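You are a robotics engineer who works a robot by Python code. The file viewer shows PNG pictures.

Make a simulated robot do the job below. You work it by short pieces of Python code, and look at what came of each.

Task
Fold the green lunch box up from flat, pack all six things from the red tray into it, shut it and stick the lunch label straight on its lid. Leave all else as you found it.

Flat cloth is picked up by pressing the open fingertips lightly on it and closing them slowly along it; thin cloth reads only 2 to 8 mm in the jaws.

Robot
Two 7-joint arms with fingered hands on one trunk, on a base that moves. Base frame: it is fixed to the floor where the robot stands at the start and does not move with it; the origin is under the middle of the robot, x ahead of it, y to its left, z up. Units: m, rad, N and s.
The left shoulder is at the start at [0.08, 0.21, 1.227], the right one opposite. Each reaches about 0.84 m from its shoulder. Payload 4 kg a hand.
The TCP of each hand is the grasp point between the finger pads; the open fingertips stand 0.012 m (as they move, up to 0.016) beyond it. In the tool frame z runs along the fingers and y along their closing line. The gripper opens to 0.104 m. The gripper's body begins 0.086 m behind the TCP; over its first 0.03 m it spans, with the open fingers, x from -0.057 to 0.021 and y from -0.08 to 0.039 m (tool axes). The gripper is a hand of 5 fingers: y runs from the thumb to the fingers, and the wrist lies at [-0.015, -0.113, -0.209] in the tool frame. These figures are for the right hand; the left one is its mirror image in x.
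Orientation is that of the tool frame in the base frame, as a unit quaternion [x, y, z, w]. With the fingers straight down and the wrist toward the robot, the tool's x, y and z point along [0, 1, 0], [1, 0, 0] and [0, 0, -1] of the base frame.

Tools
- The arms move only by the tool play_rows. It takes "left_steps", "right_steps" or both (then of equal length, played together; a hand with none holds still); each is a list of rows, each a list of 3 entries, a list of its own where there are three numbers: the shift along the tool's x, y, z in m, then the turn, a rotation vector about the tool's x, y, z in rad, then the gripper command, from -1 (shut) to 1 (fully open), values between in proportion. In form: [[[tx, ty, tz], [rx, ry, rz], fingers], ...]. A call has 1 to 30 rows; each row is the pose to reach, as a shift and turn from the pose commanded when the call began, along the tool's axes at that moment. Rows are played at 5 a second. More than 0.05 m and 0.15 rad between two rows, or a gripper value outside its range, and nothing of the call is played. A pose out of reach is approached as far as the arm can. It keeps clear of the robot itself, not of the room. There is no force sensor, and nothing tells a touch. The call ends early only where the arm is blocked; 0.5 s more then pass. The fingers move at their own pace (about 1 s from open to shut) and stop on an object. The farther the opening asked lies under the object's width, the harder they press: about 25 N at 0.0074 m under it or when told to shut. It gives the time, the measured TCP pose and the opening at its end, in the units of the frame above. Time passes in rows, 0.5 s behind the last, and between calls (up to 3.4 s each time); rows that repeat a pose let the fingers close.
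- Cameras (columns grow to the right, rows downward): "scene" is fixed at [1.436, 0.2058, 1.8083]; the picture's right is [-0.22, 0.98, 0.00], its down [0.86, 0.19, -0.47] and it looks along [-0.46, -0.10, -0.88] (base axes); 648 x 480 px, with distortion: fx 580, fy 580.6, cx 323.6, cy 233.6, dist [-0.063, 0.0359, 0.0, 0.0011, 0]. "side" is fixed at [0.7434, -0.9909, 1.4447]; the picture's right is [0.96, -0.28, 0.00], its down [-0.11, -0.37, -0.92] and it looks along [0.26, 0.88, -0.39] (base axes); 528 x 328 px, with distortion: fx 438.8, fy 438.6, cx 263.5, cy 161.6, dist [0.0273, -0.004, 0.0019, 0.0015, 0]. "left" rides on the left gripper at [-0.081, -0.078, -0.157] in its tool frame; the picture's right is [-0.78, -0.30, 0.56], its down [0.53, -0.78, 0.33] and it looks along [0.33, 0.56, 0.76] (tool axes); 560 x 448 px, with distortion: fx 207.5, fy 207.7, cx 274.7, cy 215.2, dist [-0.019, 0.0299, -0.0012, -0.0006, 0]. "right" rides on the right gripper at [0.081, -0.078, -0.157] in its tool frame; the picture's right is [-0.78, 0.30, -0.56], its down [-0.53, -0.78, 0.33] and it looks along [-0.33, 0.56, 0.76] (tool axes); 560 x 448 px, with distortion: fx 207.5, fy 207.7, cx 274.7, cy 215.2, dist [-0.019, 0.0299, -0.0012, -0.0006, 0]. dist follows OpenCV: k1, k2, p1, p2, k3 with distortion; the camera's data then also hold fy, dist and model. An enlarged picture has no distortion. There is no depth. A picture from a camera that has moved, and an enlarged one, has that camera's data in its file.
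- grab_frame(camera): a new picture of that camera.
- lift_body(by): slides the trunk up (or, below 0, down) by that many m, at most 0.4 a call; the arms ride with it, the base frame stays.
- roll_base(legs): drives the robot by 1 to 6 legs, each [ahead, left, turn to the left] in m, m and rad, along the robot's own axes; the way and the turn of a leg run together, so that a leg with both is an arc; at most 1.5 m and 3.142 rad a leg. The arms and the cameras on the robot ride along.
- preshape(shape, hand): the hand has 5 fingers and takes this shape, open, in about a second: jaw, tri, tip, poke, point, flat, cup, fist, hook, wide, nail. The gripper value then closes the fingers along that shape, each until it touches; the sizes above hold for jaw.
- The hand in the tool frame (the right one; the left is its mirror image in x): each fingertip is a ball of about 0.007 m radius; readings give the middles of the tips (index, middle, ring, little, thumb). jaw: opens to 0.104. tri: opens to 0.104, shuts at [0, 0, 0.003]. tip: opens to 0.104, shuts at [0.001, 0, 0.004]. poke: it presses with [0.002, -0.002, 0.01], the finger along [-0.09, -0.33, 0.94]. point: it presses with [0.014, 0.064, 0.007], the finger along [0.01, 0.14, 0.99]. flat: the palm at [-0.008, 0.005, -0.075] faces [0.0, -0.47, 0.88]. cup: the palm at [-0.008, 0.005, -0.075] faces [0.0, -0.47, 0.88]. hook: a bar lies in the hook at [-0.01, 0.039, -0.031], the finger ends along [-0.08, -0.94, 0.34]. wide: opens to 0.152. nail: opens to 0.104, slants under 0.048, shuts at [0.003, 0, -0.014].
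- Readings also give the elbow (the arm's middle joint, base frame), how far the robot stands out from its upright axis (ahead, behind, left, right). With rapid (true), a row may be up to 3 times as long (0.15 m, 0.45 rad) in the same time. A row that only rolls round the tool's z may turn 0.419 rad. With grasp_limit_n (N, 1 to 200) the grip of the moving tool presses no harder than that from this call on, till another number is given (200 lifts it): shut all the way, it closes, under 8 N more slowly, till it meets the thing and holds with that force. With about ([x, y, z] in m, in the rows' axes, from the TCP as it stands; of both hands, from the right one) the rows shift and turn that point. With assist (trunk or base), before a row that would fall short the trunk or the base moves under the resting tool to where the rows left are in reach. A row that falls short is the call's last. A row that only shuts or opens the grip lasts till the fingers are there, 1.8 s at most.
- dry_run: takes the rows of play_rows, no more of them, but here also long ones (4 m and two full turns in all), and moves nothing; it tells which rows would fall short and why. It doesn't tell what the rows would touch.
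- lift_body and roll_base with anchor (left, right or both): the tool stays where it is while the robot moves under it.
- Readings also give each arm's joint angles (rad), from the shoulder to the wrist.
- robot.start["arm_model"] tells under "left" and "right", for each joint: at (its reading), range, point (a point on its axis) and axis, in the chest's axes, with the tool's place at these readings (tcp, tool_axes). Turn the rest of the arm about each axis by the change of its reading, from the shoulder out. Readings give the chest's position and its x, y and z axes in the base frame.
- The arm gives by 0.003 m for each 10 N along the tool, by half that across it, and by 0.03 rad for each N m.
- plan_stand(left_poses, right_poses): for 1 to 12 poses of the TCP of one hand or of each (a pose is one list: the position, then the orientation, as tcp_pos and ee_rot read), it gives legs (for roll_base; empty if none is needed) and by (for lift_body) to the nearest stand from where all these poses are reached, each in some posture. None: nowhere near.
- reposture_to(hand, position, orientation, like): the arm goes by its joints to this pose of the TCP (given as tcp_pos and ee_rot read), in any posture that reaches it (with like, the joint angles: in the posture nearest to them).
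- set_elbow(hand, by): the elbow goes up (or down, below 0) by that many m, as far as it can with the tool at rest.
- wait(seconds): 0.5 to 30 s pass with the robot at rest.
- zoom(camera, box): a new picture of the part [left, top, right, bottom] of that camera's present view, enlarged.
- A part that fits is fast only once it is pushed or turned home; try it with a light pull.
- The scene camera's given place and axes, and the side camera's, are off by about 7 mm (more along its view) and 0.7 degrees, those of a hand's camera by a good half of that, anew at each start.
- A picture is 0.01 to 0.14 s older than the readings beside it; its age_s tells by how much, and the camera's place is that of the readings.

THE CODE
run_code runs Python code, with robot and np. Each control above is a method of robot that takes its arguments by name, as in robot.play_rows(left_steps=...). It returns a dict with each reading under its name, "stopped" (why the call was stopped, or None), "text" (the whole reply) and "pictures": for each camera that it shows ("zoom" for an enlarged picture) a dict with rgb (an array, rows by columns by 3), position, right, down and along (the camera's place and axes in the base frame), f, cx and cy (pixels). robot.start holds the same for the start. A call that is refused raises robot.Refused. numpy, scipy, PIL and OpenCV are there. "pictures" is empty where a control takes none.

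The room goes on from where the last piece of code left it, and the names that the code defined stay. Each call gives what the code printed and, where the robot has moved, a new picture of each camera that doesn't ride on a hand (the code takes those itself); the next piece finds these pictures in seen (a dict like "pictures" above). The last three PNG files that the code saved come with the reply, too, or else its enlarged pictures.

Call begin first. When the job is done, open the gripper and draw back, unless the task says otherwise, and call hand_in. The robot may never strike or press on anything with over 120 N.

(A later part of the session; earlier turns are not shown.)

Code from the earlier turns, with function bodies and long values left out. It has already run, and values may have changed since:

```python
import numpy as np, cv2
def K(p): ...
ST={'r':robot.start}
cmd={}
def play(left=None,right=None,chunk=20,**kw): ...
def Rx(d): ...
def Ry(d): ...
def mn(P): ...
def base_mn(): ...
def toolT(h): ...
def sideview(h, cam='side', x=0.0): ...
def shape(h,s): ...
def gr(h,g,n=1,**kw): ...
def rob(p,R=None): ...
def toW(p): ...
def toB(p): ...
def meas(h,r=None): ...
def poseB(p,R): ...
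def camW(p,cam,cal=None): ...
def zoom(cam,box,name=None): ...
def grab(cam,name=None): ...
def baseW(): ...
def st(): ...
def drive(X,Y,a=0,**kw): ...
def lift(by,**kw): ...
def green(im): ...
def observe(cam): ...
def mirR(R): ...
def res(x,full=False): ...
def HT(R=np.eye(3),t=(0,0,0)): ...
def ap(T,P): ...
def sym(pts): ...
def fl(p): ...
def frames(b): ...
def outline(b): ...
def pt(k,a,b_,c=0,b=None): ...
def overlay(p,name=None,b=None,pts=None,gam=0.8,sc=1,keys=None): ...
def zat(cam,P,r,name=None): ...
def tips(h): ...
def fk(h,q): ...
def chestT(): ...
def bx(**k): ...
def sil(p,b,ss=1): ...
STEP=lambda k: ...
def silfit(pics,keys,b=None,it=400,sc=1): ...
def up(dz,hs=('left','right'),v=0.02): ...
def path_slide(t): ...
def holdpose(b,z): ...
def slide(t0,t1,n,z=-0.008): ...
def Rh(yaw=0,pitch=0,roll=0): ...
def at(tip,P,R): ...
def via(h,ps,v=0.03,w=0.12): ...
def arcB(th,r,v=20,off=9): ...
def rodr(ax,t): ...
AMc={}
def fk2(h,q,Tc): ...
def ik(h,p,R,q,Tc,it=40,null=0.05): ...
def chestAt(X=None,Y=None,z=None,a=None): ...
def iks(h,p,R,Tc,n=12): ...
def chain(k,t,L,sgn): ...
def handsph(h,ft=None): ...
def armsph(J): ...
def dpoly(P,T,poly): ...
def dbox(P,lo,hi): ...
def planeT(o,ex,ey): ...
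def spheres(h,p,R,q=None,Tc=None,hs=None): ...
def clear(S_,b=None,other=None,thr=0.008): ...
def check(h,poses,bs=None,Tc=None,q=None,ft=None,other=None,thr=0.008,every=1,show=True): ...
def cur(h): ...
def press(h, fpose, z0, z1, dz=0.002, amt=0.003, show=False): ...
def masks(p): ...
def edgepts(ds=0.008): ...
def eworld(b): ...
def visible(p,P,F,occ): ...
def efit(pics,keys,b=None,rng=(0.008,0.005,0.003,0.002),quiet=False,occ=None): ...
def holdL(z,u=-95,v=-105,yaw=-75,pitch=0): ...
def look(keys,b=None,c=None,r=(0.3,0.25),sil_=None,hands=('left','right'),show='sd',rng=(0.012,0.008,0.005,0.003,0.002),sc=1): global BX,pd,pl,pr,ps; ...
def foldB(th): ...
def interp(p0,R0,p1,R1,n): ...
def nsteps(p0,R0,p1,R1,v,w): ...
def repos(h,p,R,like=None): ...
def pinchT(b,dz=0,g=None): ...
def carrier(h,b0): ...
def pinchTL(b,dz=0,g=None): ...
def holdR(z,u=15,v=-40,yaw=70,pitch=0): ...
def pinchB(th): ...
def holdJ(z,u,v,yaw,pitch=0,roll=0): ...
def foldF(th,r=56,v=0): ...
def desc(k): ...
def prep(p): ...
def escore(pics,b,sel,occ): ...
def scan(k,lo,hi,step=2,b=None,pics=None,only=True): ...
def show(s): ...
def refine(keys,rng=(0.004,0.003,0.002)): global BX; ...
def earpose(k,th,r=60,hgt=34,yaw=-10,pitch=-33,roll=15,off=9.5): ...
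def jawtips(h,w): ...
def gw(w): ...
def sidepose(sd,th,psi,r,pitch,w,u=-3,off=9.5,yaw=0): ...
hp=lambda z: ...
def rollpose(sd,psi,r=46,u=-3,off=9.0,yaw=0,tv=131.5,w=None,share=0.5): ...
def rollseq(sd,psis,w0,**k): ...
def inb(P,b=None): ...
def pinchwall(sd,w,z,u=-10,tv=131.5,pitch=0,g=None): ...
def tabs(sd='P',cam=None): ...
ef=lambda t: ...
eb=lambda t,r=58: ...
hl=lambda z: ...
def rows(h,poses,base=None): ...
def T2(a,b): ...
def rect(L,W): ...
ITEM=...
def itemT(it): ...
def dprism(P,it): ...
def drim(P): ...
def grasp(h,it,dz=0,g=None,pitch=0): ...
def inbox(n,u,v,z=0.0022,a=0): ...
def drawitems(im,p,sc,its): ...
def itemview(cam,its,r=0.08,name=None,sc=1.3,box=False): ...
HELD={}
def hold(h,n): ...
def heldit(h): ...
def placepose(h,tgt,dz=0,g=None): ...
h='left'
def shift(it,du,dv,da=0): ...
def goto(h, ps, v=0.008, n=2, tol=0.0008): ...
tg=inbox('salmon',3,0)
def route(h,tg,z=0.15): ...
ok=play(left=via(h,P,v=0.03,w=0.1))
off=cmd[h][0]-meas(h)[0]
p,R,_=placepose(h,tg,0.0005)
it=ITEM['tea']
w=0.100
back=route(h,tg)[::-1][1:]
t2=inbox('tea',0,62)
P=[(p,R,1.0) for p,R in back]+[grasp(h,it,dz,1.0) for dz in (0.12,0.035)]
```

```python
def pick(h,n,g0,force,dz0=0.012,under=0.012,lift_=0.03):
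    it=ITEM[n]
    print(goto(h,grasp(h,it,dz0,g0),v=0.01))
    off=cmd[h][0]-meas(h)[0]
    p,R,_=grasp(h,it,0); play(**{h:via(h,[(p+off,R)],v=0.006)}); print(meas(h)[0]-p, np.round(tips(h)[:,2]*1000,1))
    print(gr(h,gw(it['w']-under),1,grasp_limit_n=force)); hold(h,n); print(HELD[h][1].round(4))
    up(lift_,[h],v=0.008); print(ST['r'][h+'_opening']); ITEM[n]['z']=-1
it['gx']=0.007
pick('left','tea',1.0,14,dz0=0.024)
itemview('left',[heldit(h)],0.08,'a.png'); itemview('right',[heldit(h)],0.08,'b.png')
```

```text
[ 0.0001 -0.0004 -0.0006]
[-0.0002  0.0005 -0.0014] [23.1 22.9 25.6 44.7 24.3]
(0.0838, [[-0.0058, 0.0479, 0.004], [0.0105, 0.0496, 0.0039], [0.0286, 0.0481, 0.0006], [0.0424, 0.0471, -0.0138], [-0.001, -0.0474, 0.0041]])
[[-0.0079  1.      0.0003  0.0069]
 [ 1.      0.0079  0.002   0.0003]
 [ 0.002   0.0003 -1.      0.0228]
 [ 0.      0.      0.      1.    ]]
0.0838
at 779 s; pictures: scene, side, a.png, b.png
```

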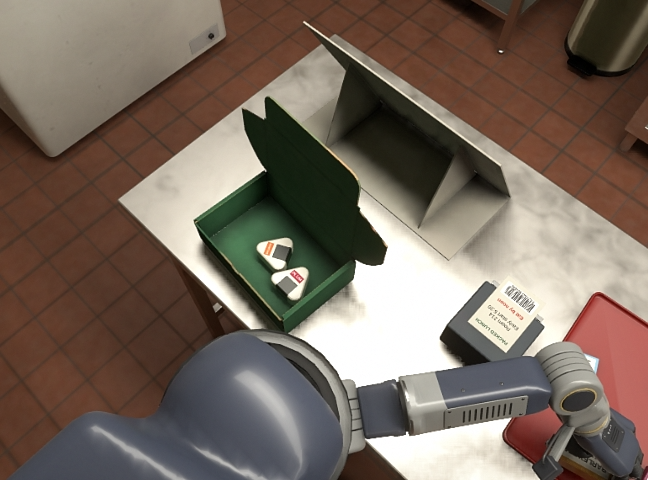

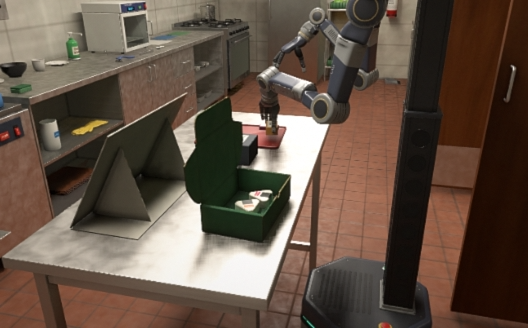

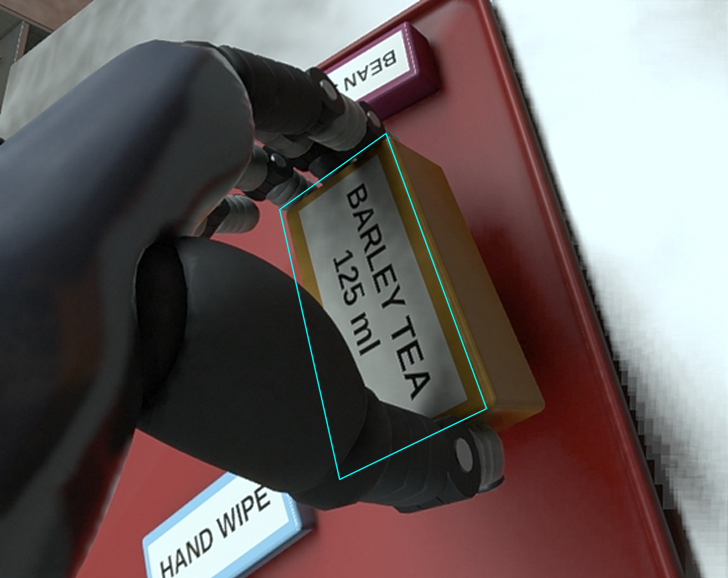

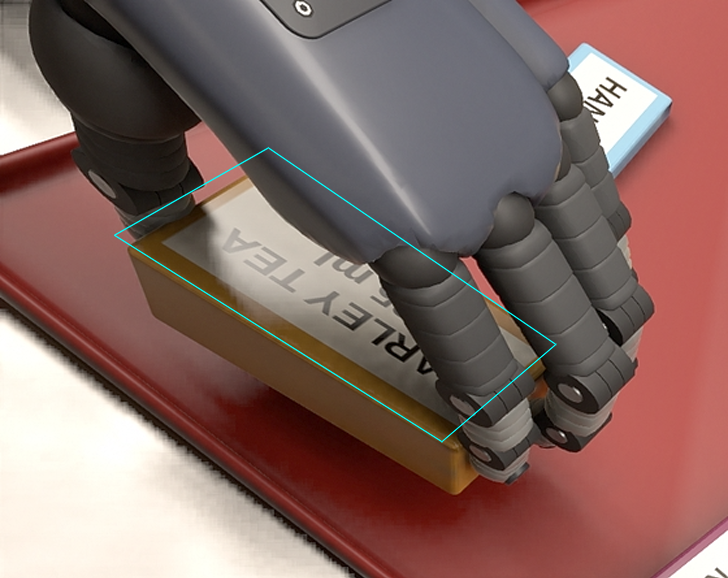

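```python
tg=inbox('tea',1,62)
P=[(cmd[h][0]+[0,0,0.09],cmd[h][1])]+route(h,tg)+[placepose(h,tg,0.06)]
P[1]=(np.array([0.15,-0.76,0.16]),Rh(-25)); P[2]=(np.array([0.115,-0.60,0.15]),P[2][1])
check(h,P+[placepose(h,tg,0)],ft=jawtips(h,0.084))
ok=play(left=via(h,P,v=0.03,w=0.11))
if ok: print(goto(h,placepose(h,tg,0.012),v=0.012))
st()
itemview('left',[heldit(h),ITEM['salmon']],0.1,'a.png',box=True); itemview('side',[heldit(h)],0.14,'c.png',box=True)
```

```text
0 [ 0.204 -0.89   0.148]  q [-0.   0.4 -0.6  1.6  0.6 -1.4 -0.6] elb [-0.01 -0.59  0.23] {}
1 [ 0.15 -0.76  0.16]  q [ 0.2 -0.2 -0.6  2.2 -0.1 -1.4 -0.1] elb [-0.19 -0.6   0.22] {}
2 [ 0.115 -0.6    0.15 ]  q [ 0.4 -0.5 -0.1  2.3  0.2 -1.2 -0.4] elb [-0.27 -0.66  0.26] {}
3 [ 0.11 -0.45  0.15]  q [ 0.5 -0.1  0.4  2.1  0.6 -1.6 -0.9] elb [-0.16 -0.64  0.22] {}
4 [ 0.129 -0.247  0.15 ]  q [ 0.9  0.6  0.5  1.4  0.4 -1.8 -1.3] elb [-0.02 -0.5   0.25] {}
5 [ 0.139 -0.247  0.085]  q [ 0.8  0.5  0.5  1.2  0.4 -1.6 -1.4] elb [-0.03 -0.51  0.24] {}
6 [ 0.139 -0.247  0.025]  q [ 0.9  0.5  0.6  1.1  0.4 -1.4 -1.5] elb [-0.04 -0.52  0.24] {'thumb-F': 5, 'little-SP': 8, 'little-IP': 8}
[ 0.0002 -0.0002 -0.0009]
t 791.9 base [-0.2024 -0.8148 -0.031 ] chest z 0.512
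left [ 0.1394 -0.247   0.0361] err [-2.4 -1.8 -1.4] rot 0.005 open 0.0848 q [ 0.86  0.47  0.55  1.13  0.41 -1.45 -1.47] elb [-0.04 -0.52  0.24]
right [ 0.1883 -1.1195  0.2295] err [-0.3  2.1  2. ] rot 0.003 open 0.0956 q [ 1.32  0.3  -0.8   2.12  0.65 -1.74 -0.45] elb [-0.12 -1.1   0.22]
at 793 s; pictures: scene, side, a.png, c.png
```

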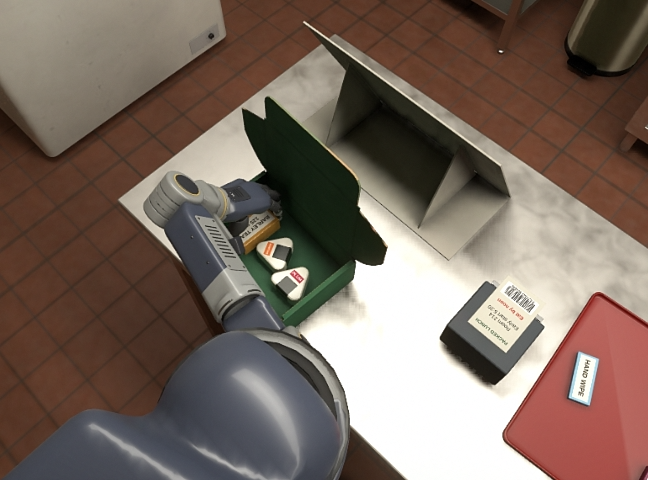

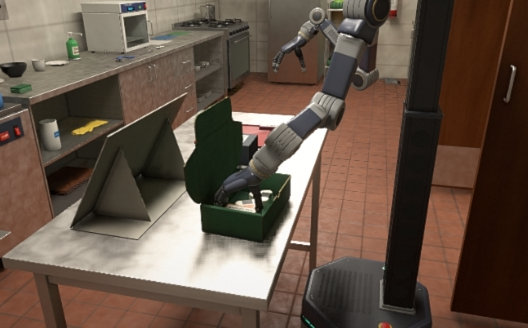

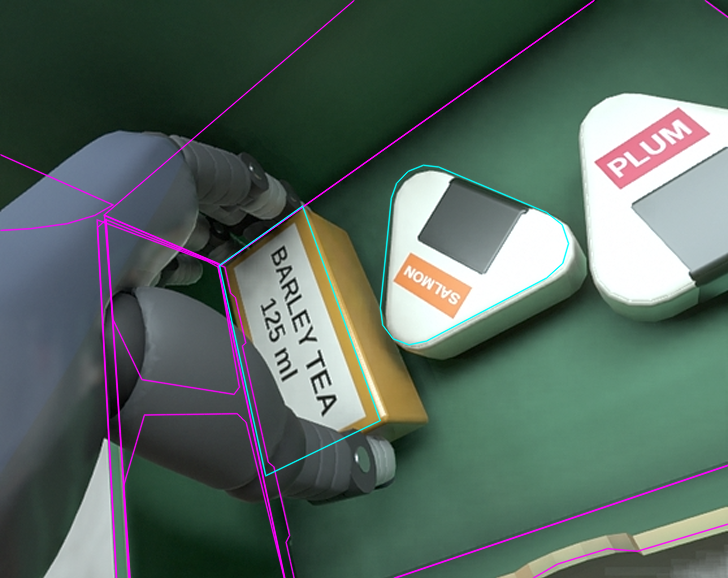

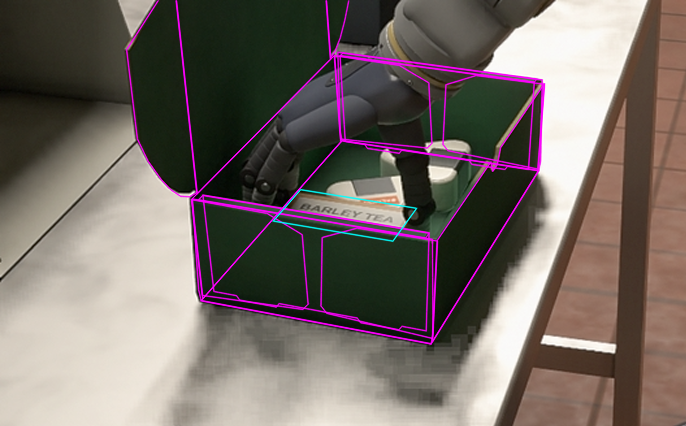

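```python
def place(h,n,tg,gopen,dz=0.001):
    off=cmd[h][0]-meas(h)[0]; p,R,_=placepose(h,tg,dz)
    play(**{h:via(h,[(p+off,R)],v=0.005)}); print(meas(h)[0]-p)
    gr(h,gopen,1)
    play(**{h:via(h,[(p+[0,0,0.04],R),(np.array([p[0]-0.005,p[1],0.155]),R)],v=0.02)})
    ITEM[n]=tg
place(h,'tea',tg,gw(0.094),0.002)
itemview('left',[tg,ITEM['plum'],ITEM['salmon']],0.13,'a.png',box=True)
back=route(h,tg)[::-1][1:]
for n in ('wipe','jelly','radish'):
    it=ITEM[n]; print(n)
    P=[cmd[h]]+back+[grasp(h,it,dz) for dz in (0.12,0.0)]
    q=check(h,P,ft=jawtips(h,min(0.102,it['w']+0.018)),every=5)
```

```text
[0.0006 0.0007 0.0004]
wipe
0 [ 0.134 -0.247  0.155]  q [ 0.9  0.6  0.5  1.4  0.4 -1.8 -1.3] elb [-0.02 -0.5   0.25] {}
5 [ 0.334 -0.836  0.016]  q [-0.3  0.6 -0.6  0.9 -0.3 -1.2  1.4] elb [ 0.02 -0.64  0.25] {'index-table': 5, 'middle-table': 4, 'ring-table': 8, 'thumb-table': 6, 'index-wipe': 5, 'middle-wipe': 8, 'thumb-wipe': 8, 'ring-rim': 2}
jelly
0 [ 0.134 -0.247  0.155]  q [ 0.9  0.6  0.5  1.4  0.4 -1.8 -1.3] elb [-0.02 -0.5   0.25] {}
5 [ 0.249 -1.001  0.018]  q [-0.7  0.7 -0.7  0.7 -0.2 -1.2  1.4] elb [ 0.03 -0.72  0.28] {'index-table': 7, 'middle-table': 6, 'thumb-table': 8, 'index-jelly': 5, 'middle-jelly': 8, 'thumb-jelly': 8, 'index-rim': 7, 'thumb-rim': 1}
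radish
0 [ 0.134 -0.247  0.155]  q [ 0.9  0.6  0.5  1.4  0.4 -1.8 -1.3] elb [-0.02 -0.5   0.25] {}
5 [ 0.421 -0.973  0.019] IKERR 0.038 q [-0.7  1.1 -0.6  0.1 -0.1 -0.7  1.2] elb [ 0.08 -0.76  0.36] {'middle-table': 7, 'index-radish': 7, 'middle-radish': 8, 'thumb-radish': 8}
at 799 s; pictures: scene, side, a.png
```

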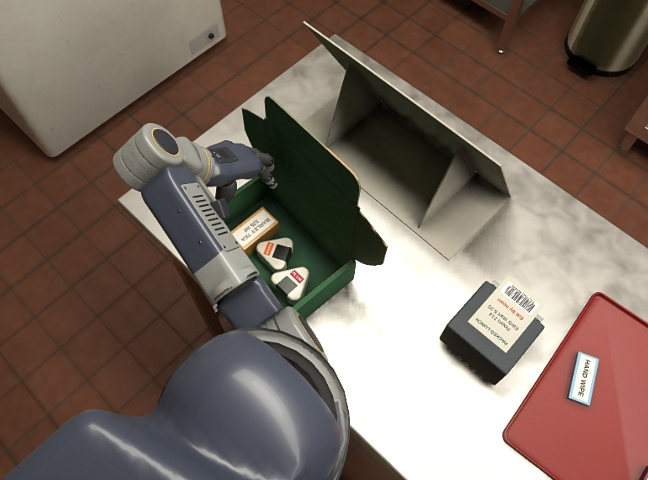

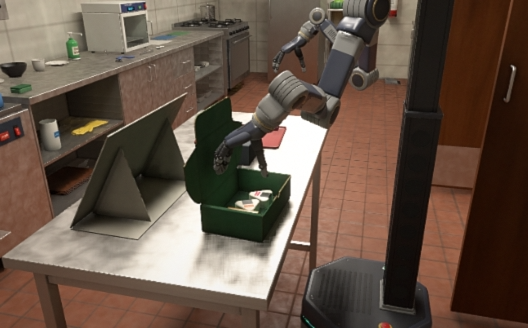

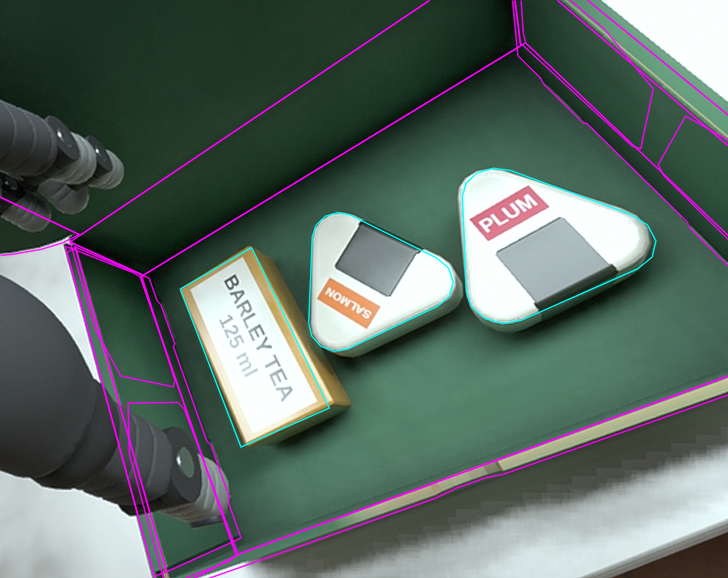

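```python
it=ITEM['wipe']; it['gx']=0.006; it['d']=0.003
P=[(p,R,gw(0.094)) for p,R in back]+[grasp(h,it,dz,gw(0.099)) for dz in (0.14,0.025)]
P[2]=(np.array([0.20,-0.76,0.16]),Rh(5),gw(0.099))
check(h,[cmd[h]]+P+[grasp(h,it,0)],ft=jawtips(h,0.099))
play(left=via(h,P,v=0.035)); st()
itemview('left',[it],0.08,'a.png'); itemview('right',[it],0.09,'b.png'); itemview('scene',[it],0.1,'c.png')
p,R=meas(h); print(np.round((tips(h)-p)@R*1000,1))
```

```text
0 [ 0.134 -0.247  0.155]  q [ 0.9  0.6  0.5  1.4  0.4 -1.8 -1.3] elb [-0.02 -0.5   0.25] {}
1 [ 0.11 -0.45  0.15]  q [ 0.5 -0.1  0.4  2.1  0.6 -1.6 -0.9] elb [-0.17 -0.64  0.22] {}
2 [ 0.125 -0.6    0.15 ]  q [ 0.2 -0.4 -0.   2.3  0.2 -1.3 -0.3] elb [-0.26 -0.64  0.25] {}
3 [ 0.2  -0.76  0.16]  q [ 0.   0.1 -0.7  2.  -0.4 -1.6  0.7] elb [-0.11 -0.59  0.21] {}
4 [ 0.335 -0.839  0.155]  q [-0.3  0.7 -0.6  1.3 -0.2 -1.6  1.2] elb [ 0.05 -0.64  0.27] {}
5 [ 0.335 -0.839  0.04 ]  q [-0.3  0.6 -0.7  1.  -0.3 -1.3  1.3] elb [ 0.03 -0.64  0.26] {}
6 [ 0.335 -0.839  0.015]  q [-0.3  0.6 -0.7  0.9 -0.3 -1.2  1.4] elb [ 0.03 -0.64  0.26] {'index-table': 4, 'middle-table': 3, 'ring-table': 7, 'thumb-table': 5, 'index-wipe': 4, 'middle-wipe': 7, 'thumb-wipe': 7, 'ring-rim': 6}
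t 808.4 base [-0.2024 -0.8148 -0.031 ] chest z 0.512
left [ 0.3363 -0.8388  0.0399] err [ 0.9  0.6 -0.1] rot 0.005 open 0.0934 q [-0.3   0.59 -0.66  1.   -0.28 -1.29  1.34] elb [ 0.03 -0.63  0.26]
right [ 0.1883 -1.1214  0.228 ] err [-0.3  0.3  0.5] rot 0.0 open 0.0956 q [ 1.32  0.3  -0.8   2.12  0.65 -1.74 -0.45] elb [-0.12 -1.1   0.22]
[[ -5.6  55.6   2.4]
 [ 10.5  57.4   4.1]
 [ 28.1  56.9  -0.2]
 [ 42.8  56.5 -17.4]
 [ -0.3 -57.    1.9]]
at 810 s; pictures: scene, side, a.png, b.png, c.png
```

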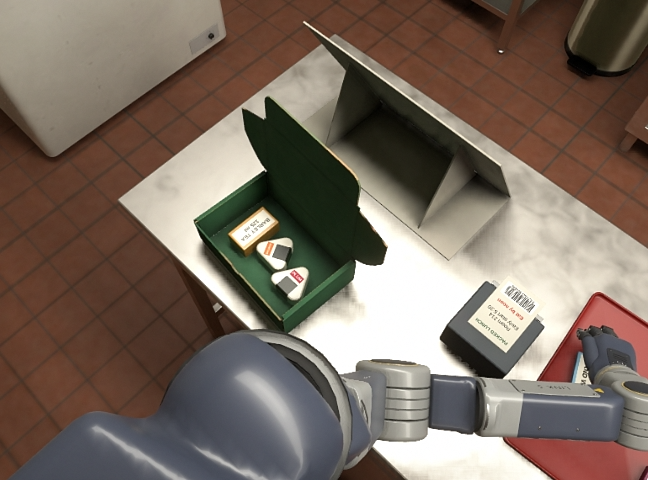

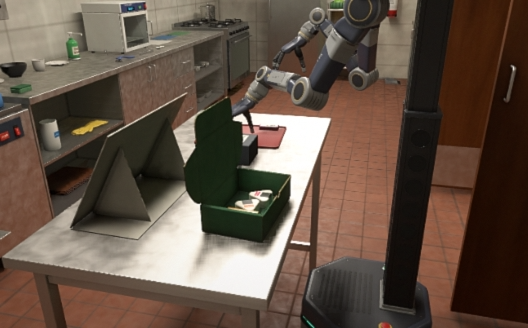

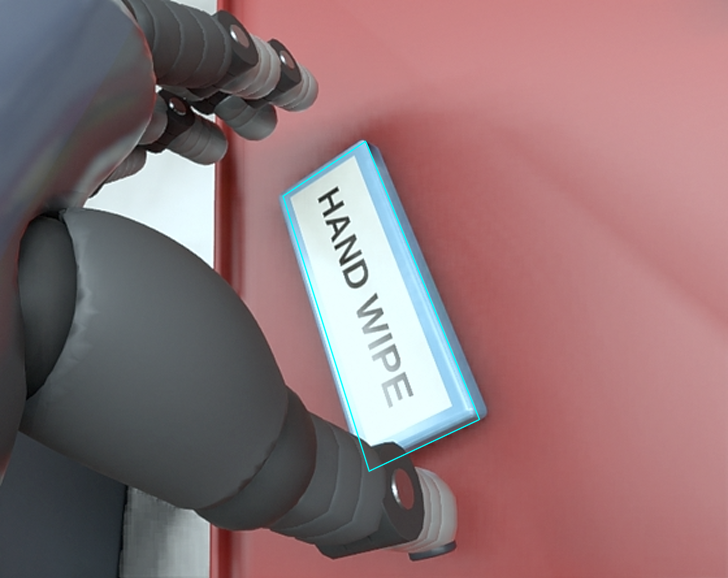

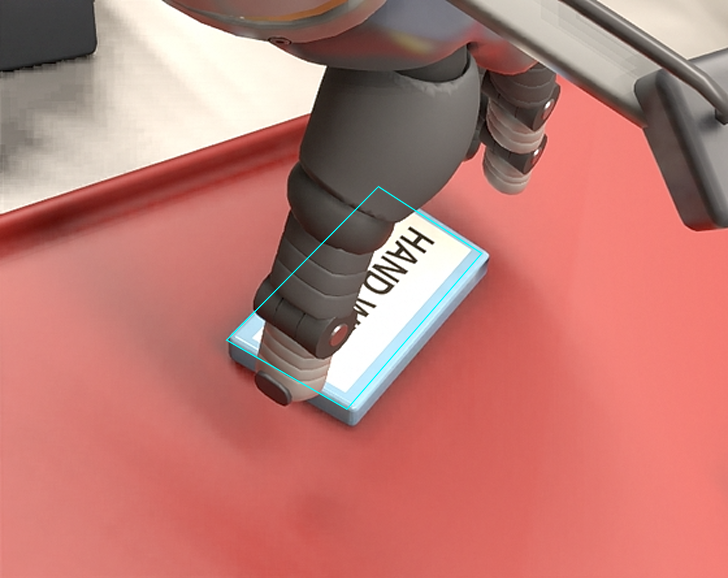

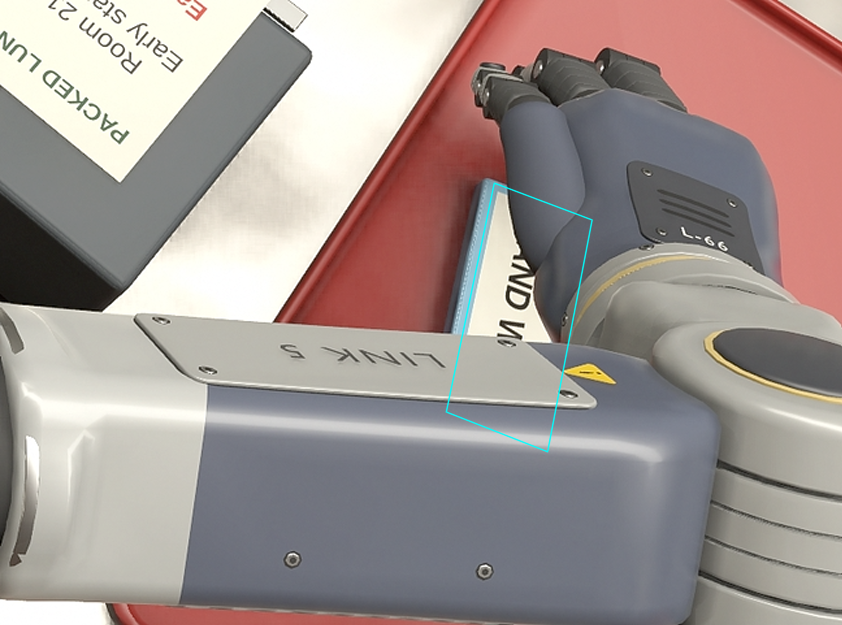

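```python
it['gx']=0.0045; it['d']=0.003
pick('left','wipe',gw(0.099),6,dz0=0.011,under=0.010,lift_=0.025)
itemview('left',[heldit(h)],0.08,'a.png'); itemview('right',[heldit(h)],0.08,'b.png')
```

```text
[ 0.0004 -0.0006 -0.0004]
[-0.0001 -0.0001  0.0013] [14.1 12.4 16.7 33.9 14.2]
(0.0807, [[-0.0062, 0.0468, 0.0039], [0.0108, 0.0477, 0.004], [0.0279, 0.044, 0.0005], [0.0435, 0.0457, -0.0131], [-0.0003, -0.0497, 0.0036]])
[[-0.0023  1.     -0.0011  0.0046]
 [ 1.      0.0023  0.0043  0.0001]
 [ 0.0043 -0.001  -1.      0.0135]
 [ 0.      0.      0.      1.    ]]
0.0815
at 817 s; pictures: scene, side, a.png, b.png
```

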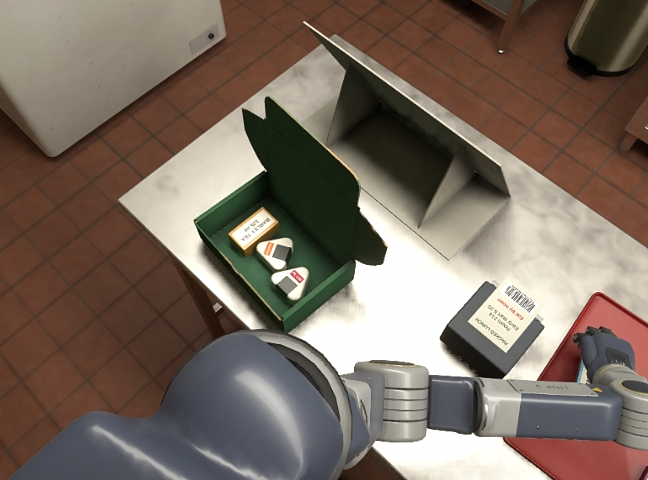

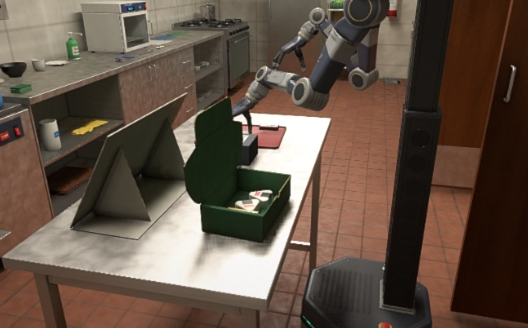

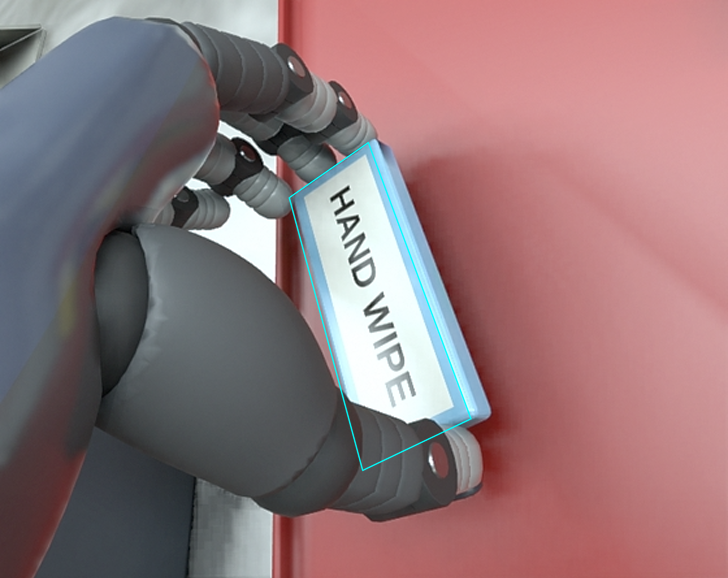

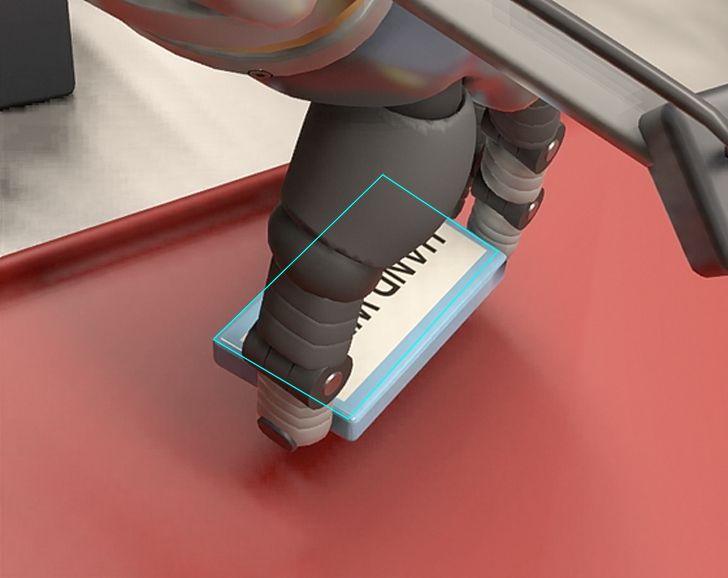

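```python
tg=inbox('wipe',-7,-65,z=0.031)
P=[(cmd[h][0]+[0,0,0.115],cmd[h][1])]+route(h,tg)+[placepose(h,tg,0.04)]
P[2]=(np.array([0.115,-0.60,0.15]),P[2][1])
check(h,P+[placepose(h,tg,0)],ft=jawtips(h,0.09))
ok=play(left=via(h,P,v=0.03,w=0.11))
if ok: print(goto(h,placepose(h,tg,0.008),v=0.012))
st()
itemview('left',[heldit(h),ITEM['plum']],0.1,'a.png',box=True); itemview('side',[heldit(h)],0.1,'c.png')
```

```text
0 [ 0.335 -0.838  0.154]  q [-0.3  0.7 -0.6  1.3 -0.2 -1.6  1.2] elb [ 0.05 -0.64  0.27] {}
1 [ 0.2  -0.76  0.16]  q [ 0.1  0.1 -0.7  2.  -0.3 -1.5  0.5] elb [-0.12 -0.59  0.21] {}
2 [ 0.115 -0.6    0.15 ]  q [ 0.4 -0.5 -0.1  2.3  0.2 -1.2 -0.4] elb [-0.27 -0.66  0.26] {}
3 [ 0.11 -0.45  0.15]  q [ 0.5 -0.1  0.4  2.1  0.6 -1.6 -0.9] elb [-0.16 -0.64  0.22] {}
4 [ 0.111 -0.37   0.15 ]  q [ 0.6  0.2  0.5  1.9  0.5 -1.8 -1.1] elb [-0.09 -0.59  0.21] {}
5 [ 0.121 -0.37   0.085]  q [ 0.6  0.1  0.5  1.7  0.6 -1.5 -1.2] elb [-0.11 -0.61  0.21] {}
6 [ 0.121 -0.37   0.045]  q [ 0.6  0.   0.5  1.6  0.6 -1.4 -1.2] elb [-0.12 -0.61  0.21] {'thumb-F': -1}
[ 0.0005 -0.0004  0.0003]
t 827.9 base [-0.2024 -0.8148 -0.031 ] chest z 0.513
left [ 0.122  -0.3707  0.0528] err [-2.5 -1.3 -1.7] rot 0.005 open 0.079 q [ 0.6   0.04  0.53  1.63  0.59 -1.43 -1.21] elb [-0.12 -0.62  0.21]
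right [ 0.1883 -1.1203  0.2283] err [-0.3  1.3  0.8] rot 0.003 open 0.0956 q [ 1.31  0.3  -0.8   2.12  0.65 -1.74 -0.44] elb [-0.12 -1.1   0.22]
at 829 s; pictures: scene, side, a.png, c.png
```

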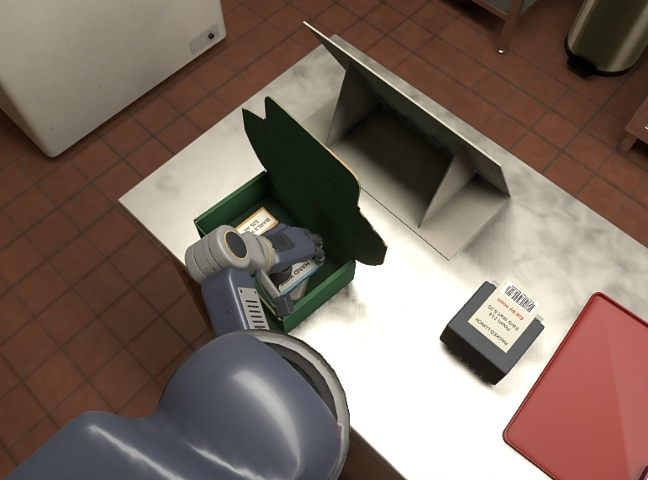

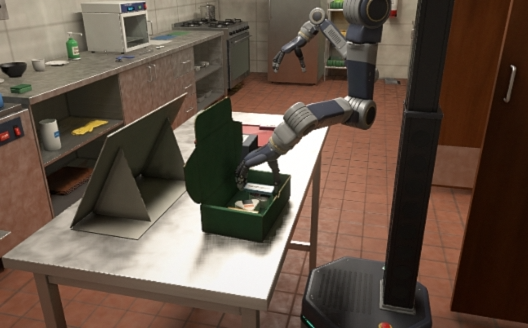

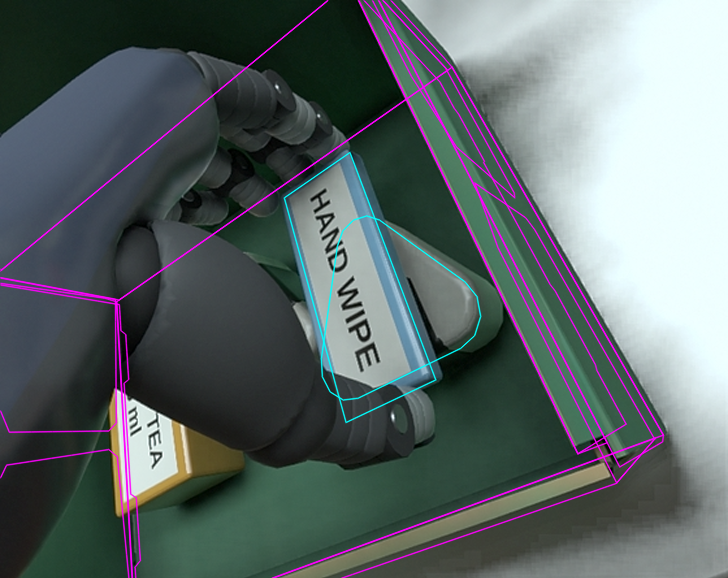

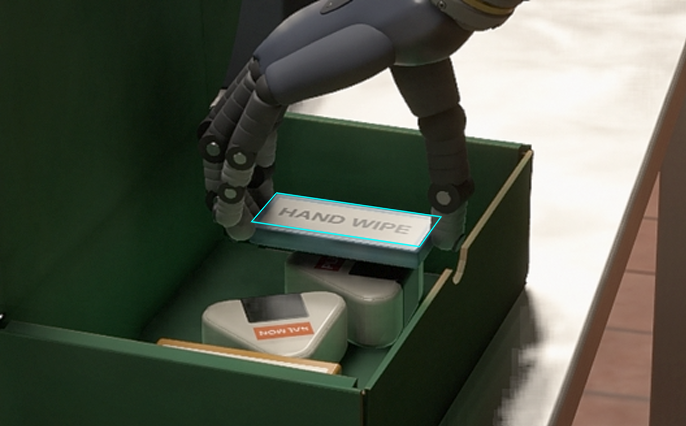

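```python
place(h,'wipe',tg,gw(0.092),0.0)
itemview('side',[tg],0.1,'c.png')
it=ITEM['jelly']; it['gx']=0.003; it['d']=0.008
back=route(h,tg)[::-1][1:]
P=[(p,R,gw(0.092)) for p,R in back]+[grasp(h,it,dz,gw(0.092)) for dz in (0.13,0.03)]
check(h,[cmd[h]]+P+[grasp(h,it,0)],ft=jawtips(h,0.092),other=cur('right'))
```

```text
[0.0002 0.0011 0.0008]
0 [ 0.116 -0.37   0.155]  q [ 0.6  0.2  0.5  1.9  0.5 -1.8 -1.1] elb [-0.09 -0.59  0.21] {}
1 [ 0.11 -0.45  0.15]  q [ 0.5 -0.1  0.5  2.1  0.6 -1.6 -0.9] elb [-0.17 -0.63  0.22] {}
2 [ 0.125 -0.6    0.15 ]  q [ 0.2 -0.4 -0.   2.3  0.2 -1.3 -0.3] elb [-0.26 -0.63  0.25] {}
3 [ 0.2  -0.76  0.16]  q [ 0.   0.1 -0.6  2.  -0.3 -1.5  0.5] elb [-0.13 -0.59  0.21] {}
4 [ 0.249 -1.002  0.147]  q [-0.7  0.8 -0.7  1.1 -0.2 -1.5  1.3] elb [ 0.04 -0.72  0.29] {'cam-other': -19, 'wristj-other': 6}
5 [ 0.249 -1.002  0.047]  q [-0.7  0.7 -0.7  0.8 -0.2 -1.3  1.4] elb [ 0.03 -0.71  0.28] {}
6 [ 0.249 -1.002  0.017]  q [-0.7  0.7 -0.7  0.7 -0.2 -1.2  1.4] elb [ 0.02 -0.72  0.28] {'index-table': 6, 'middle-table': 5, 'thumb-table': 7, 'index-jelly': 5, 'middle-jelly': 6, 'thumb-jelly': 6, 'index-rim': 7, 'thumb-rim': 2}
at 834 s; pictures: scene, side, c.png
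```

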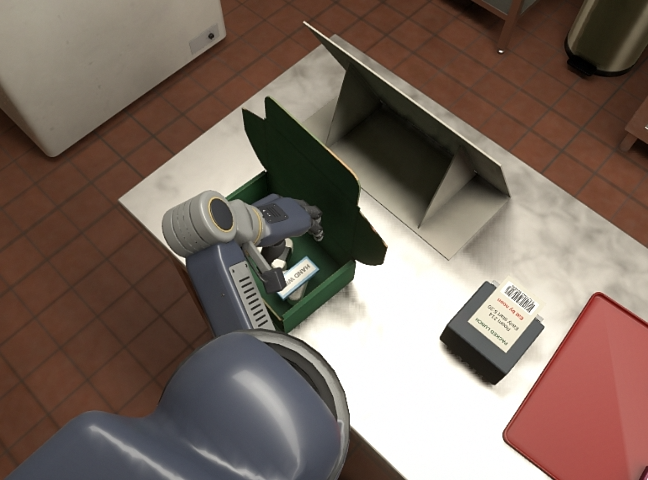

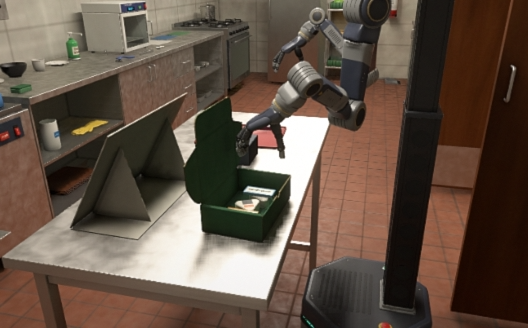

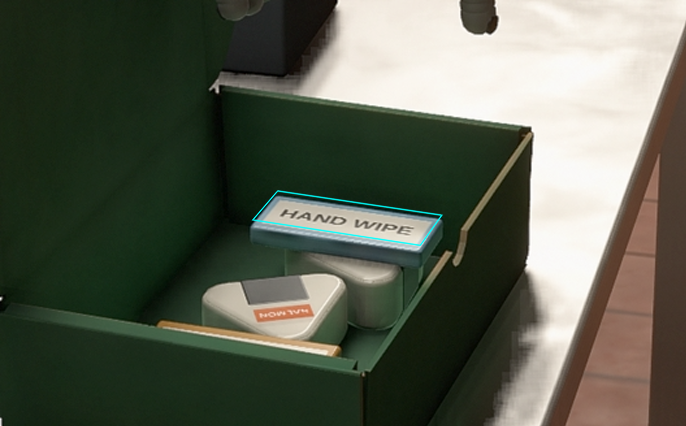

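```python
PR=[(np.array([0.16,-1.29,0.228]),Rh(0))]
check('right',[cmd['right']]+PR)
play(right=via('right',PR,v=0.03)); 
check(h,[cmd[h]]+P+[grasp(h,it,0)],ft=jawtips(h,0.092),other=cur('right'),every=2)
play(left=via(h,P,v=0.035)); st()
itemview('left',[it],0.08,'a.png'); itemview('right',[it],0.09,'b.png')
```

```text
0 [ 0.189 -1.122  0.227]  q [ 1.3  0.3 -0.8  2.1  0.6 -1.7 -0.5] elb [-0.12 -1.1   0.22] {}
1 [ 0.16  -1.29   0.228]  q [ 1.4  0.5 -0.5  1.8  0.7 -1.7 -0.6] elb [-0.12 -1.15  0.24] {}
0 [ 0.116 -0.37   0.155]  q [ 0.6  0.2  0.5  1.9  0.5 -1.8 -1.1] elb [-0.09 -0.59  0.21] {}
2 [ 0.125 -0.6    0.15 ]  q [ 0.2 -0.4 -0.   2.3  0.2 -1.3 -0.3] elb [-0.26 -0.63  0.25] {}
4 [ 0.249 -1.002  0.147]  q [-0.7  0.8 -0.7  1.1 -0.2 -1.5  1.3] elb [ 0.04 -0.72  0.29] {}
6 [ 0.249 -1.002  0.017]  q [-0.7  0.7 -0.7  0.7 -0.2 -1.2  1.4] elb [ 0.02 -0.72  0.28] {'index-table': 6, 'middle-table': 5, 'thumb-table': 7, 'index-jelly': 5, 'middle-jelly': 6, 'thumb-jelly': 6, 'index-rim': 7, 'thumb-rim': 2}
t 845.6 base [-0.2024 -0.8148 -0.031 ] chest z 0.512
left [ 0.2497 -1.0037  0.0474] err [ 0.7 -2.   0.2] rot 0.007 open 0.0908 q [-0.69  0.73 -0.7   0.83 -0.2  -1.28  1.41] elb [ 0.03 -0.71  0.28]
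right [ 0.1578 -1.29    0.2302] err [-2.2  0.   2.2] rot 0.007 open 0.0956 q [ 1.5   0.5  -0.58  1.83  0.77 -1.72 -0.58] elb [-0.12 -1.15  0.24]
at 846 s; pictures: scene, side, a.png, b.png
```

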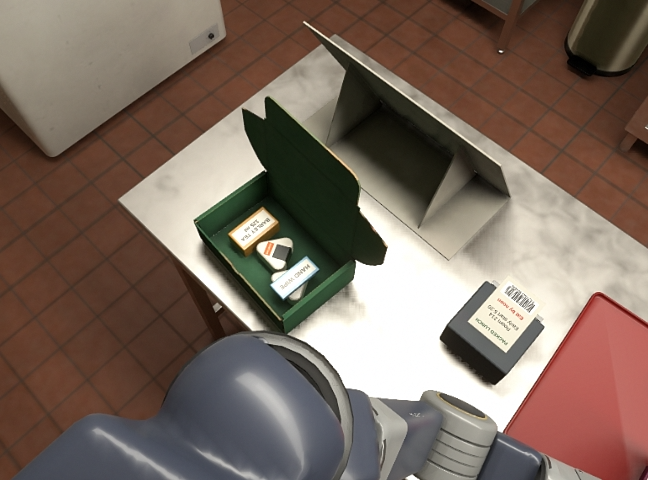

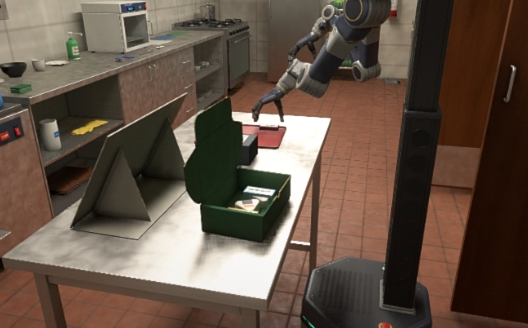

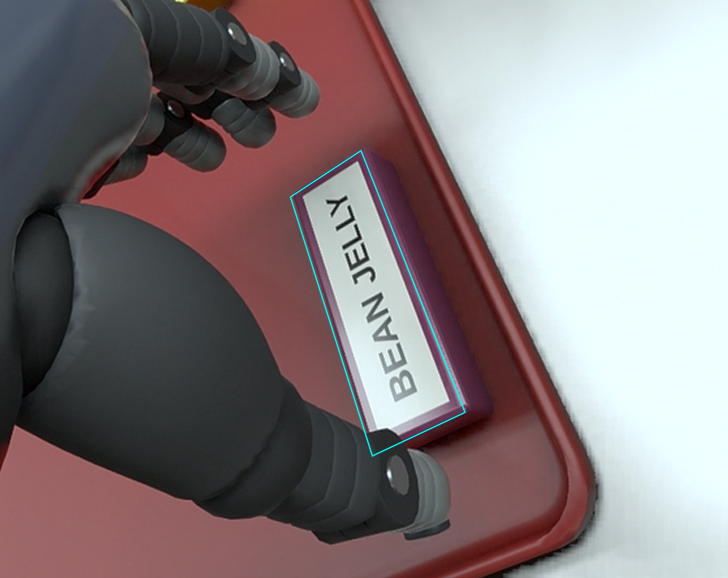

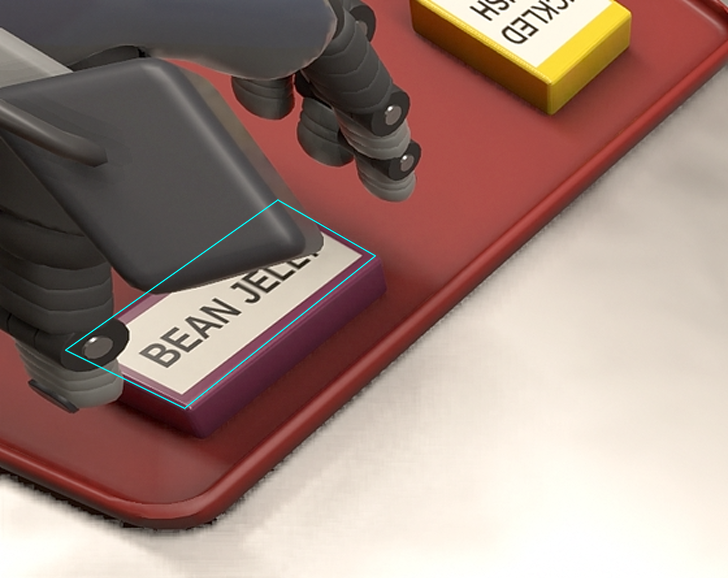

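```python
it['gx']=0.002; it['d']=0.0075; shift(it,0.7,0)
pick('left','jelly',gw(0.092),9,dz0=0.016,under=0.010,lift_=0.03)
itemview('left',[heldit(h)],0.08,'a.png'); itemview('right',[heldit(h)],0.08,'b.png')
```

```text
[-0.     -0.0007 -0.0001]
[ 0.0011 -0.0017  0.0007] [14.2 14.4 17.9 36.3 15.3]
(0.0773, [[-0.0064, 0.0459, 0.0042], [0.0115, 0.0461, 0.0036], [0.0285, 0.0395, -0.0004], [0.0421, 0.0383, -0.0105], [-0.0001, -0.044, 0.0032]])
[[-0.0042  1.     -0.0008  0.0035]
 [ 1.      0.0042  0.0089 -0.001 ]
 [ 0.0089 -0.0008 -1.      0.0153]
 [ 0.      0.      0.      1.    ]]
0.0773
at 855 s; pictures: scene, side, a.png, b.png
```

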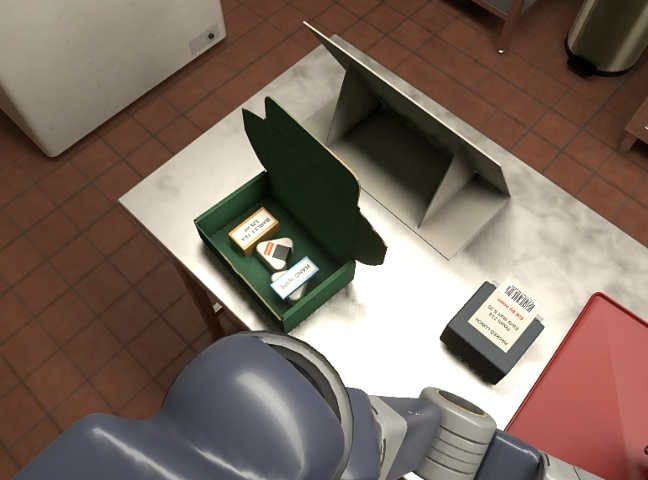

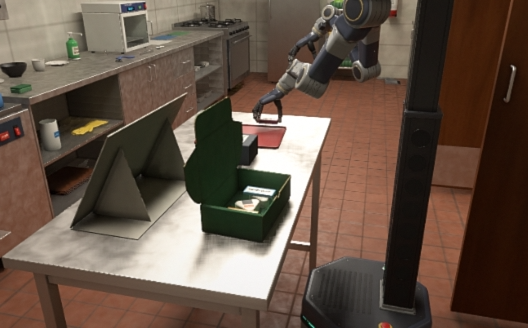

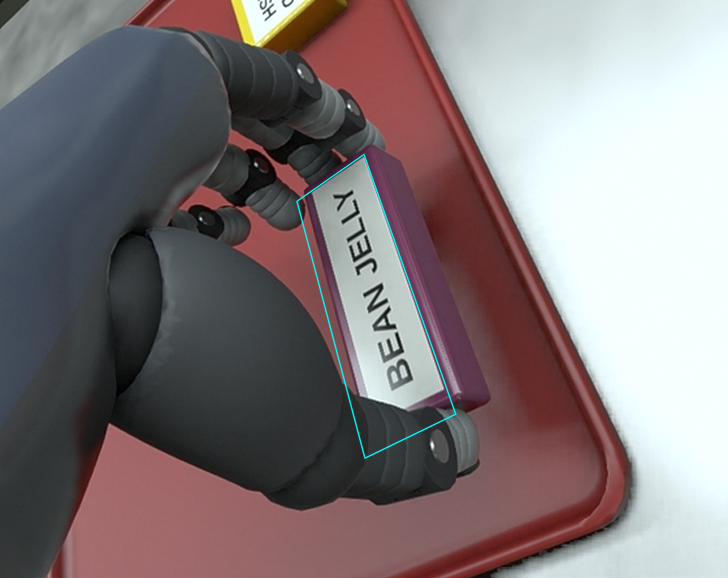

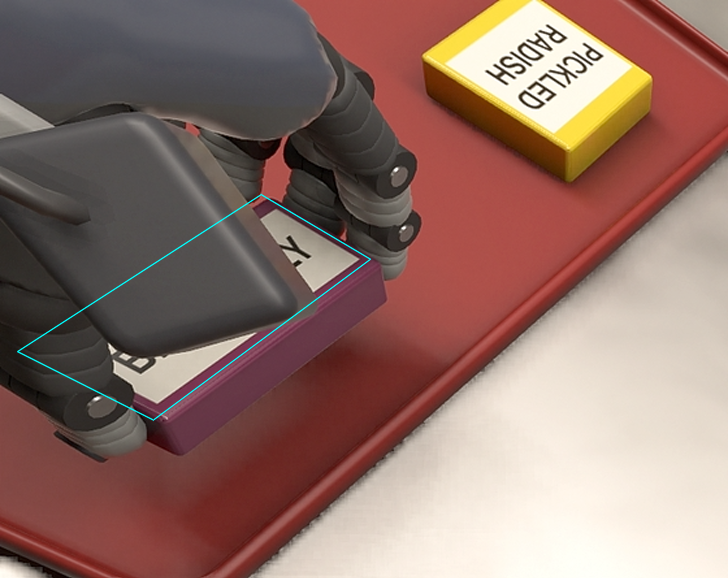

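```python
tg=inbox('jelly',0,63,z=0.0352)
P=[(cmd[h][0]+[0,0,0.10],cmd[h][1])]+route(h,tg)+[placepose(h,tg,0.04)]
P[1]=(np.array([0.17,-0.76,0.16]),P[1][1]);P[2]=(np.array([0.115,-0.60,0.15]),P[2][1])
check(h,P+[placepose(h,tg,0)],ft=jawtips(h,0.088))
ok=play(left=via(h,P,v=0.03,w=0.11))
if ok: print(goto(h,placepose(h,tg,0.008),v=0.012))
st()
itemview('left',[heldit(h),ITEM['tea']],0.1,'a.png',box=True); itemview('side',[heldit(h)],0.1,'c.png')
```

```text
0 [ 0.249 -1.     0.148]  q [-0.6  0.8 -0.7  1.1 -0.1 -1.5  1.3] elb [ 0.05 -0.71  0.29] {}
1 [ 0.17 -0.76  0.16]  q [ 0.1 -0.1 -0.7  2.1 -0.3 -1.5  0.5] elb [-0.16 -0.59  0.21] {}
2 [ 0.115 -0.6    0.15 ]  q [ 0.3 -0.5 -0.1  2.3  0.2 -1.2 -0.4] elb [-0.27 -0.65  0.26] {}
3 [ 0.11 -0.45  0.15]  q [ 0.5 -0.1  0.5  2.1  0.6 -1.6 -0.9] elb [-0.17 -0.64  0.22] {}
4 [ 0.13  -0.242  0.15 ]  q [ 0.8  0.6  0.6  1.4  0.3 -1.8 -1.4] elb [-0.01 -0.5   0.25] {}
5 [ 0.14  -0.242  0.09 ]  q [ 0.8  0.5  0.6  1.2  0.3 -1.6 -1.4] elb [-0.02 -0.51  0.25] {}
6 [ 0.14  -0.242  0.05 ]  q [ 0.8  0.5  0.6  1.1  0.4 -1.5 -1.5] elb [-0.02 -0.51  0.24] {'index-tea': 7, 'middle-tea': 7, 'thumb-tea': 7, 'thumb-F': 8, 'little-SP': 5, 'little-IP': 5}
[-0.001  -0.0002 -0.001 ]
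t 867.4 base [-0.2024 -0.8148 -0.031 ] chest z 0.513
left [ 0.1388 -0.2426  0.0575] err [-3.6 -1.  -0.8] rot 0.006 open 0.0783 q [ 0.82  0.51  0.63  1.16  0.36 -1.52 -1.48] elb [-0.03 -0.52  0.24]
right [ 0.1584 -1.2881  0.2303] err [-1.6  1.9  2.3] rot 0.007 open 0.0956 q [ 1.5   0.5  -0.58  1.83  0.77 -1.72 -0.58] elb [-0.12 -1.15  0.24]
at 868 s; pictures: scene, side, a.png, c.png
```

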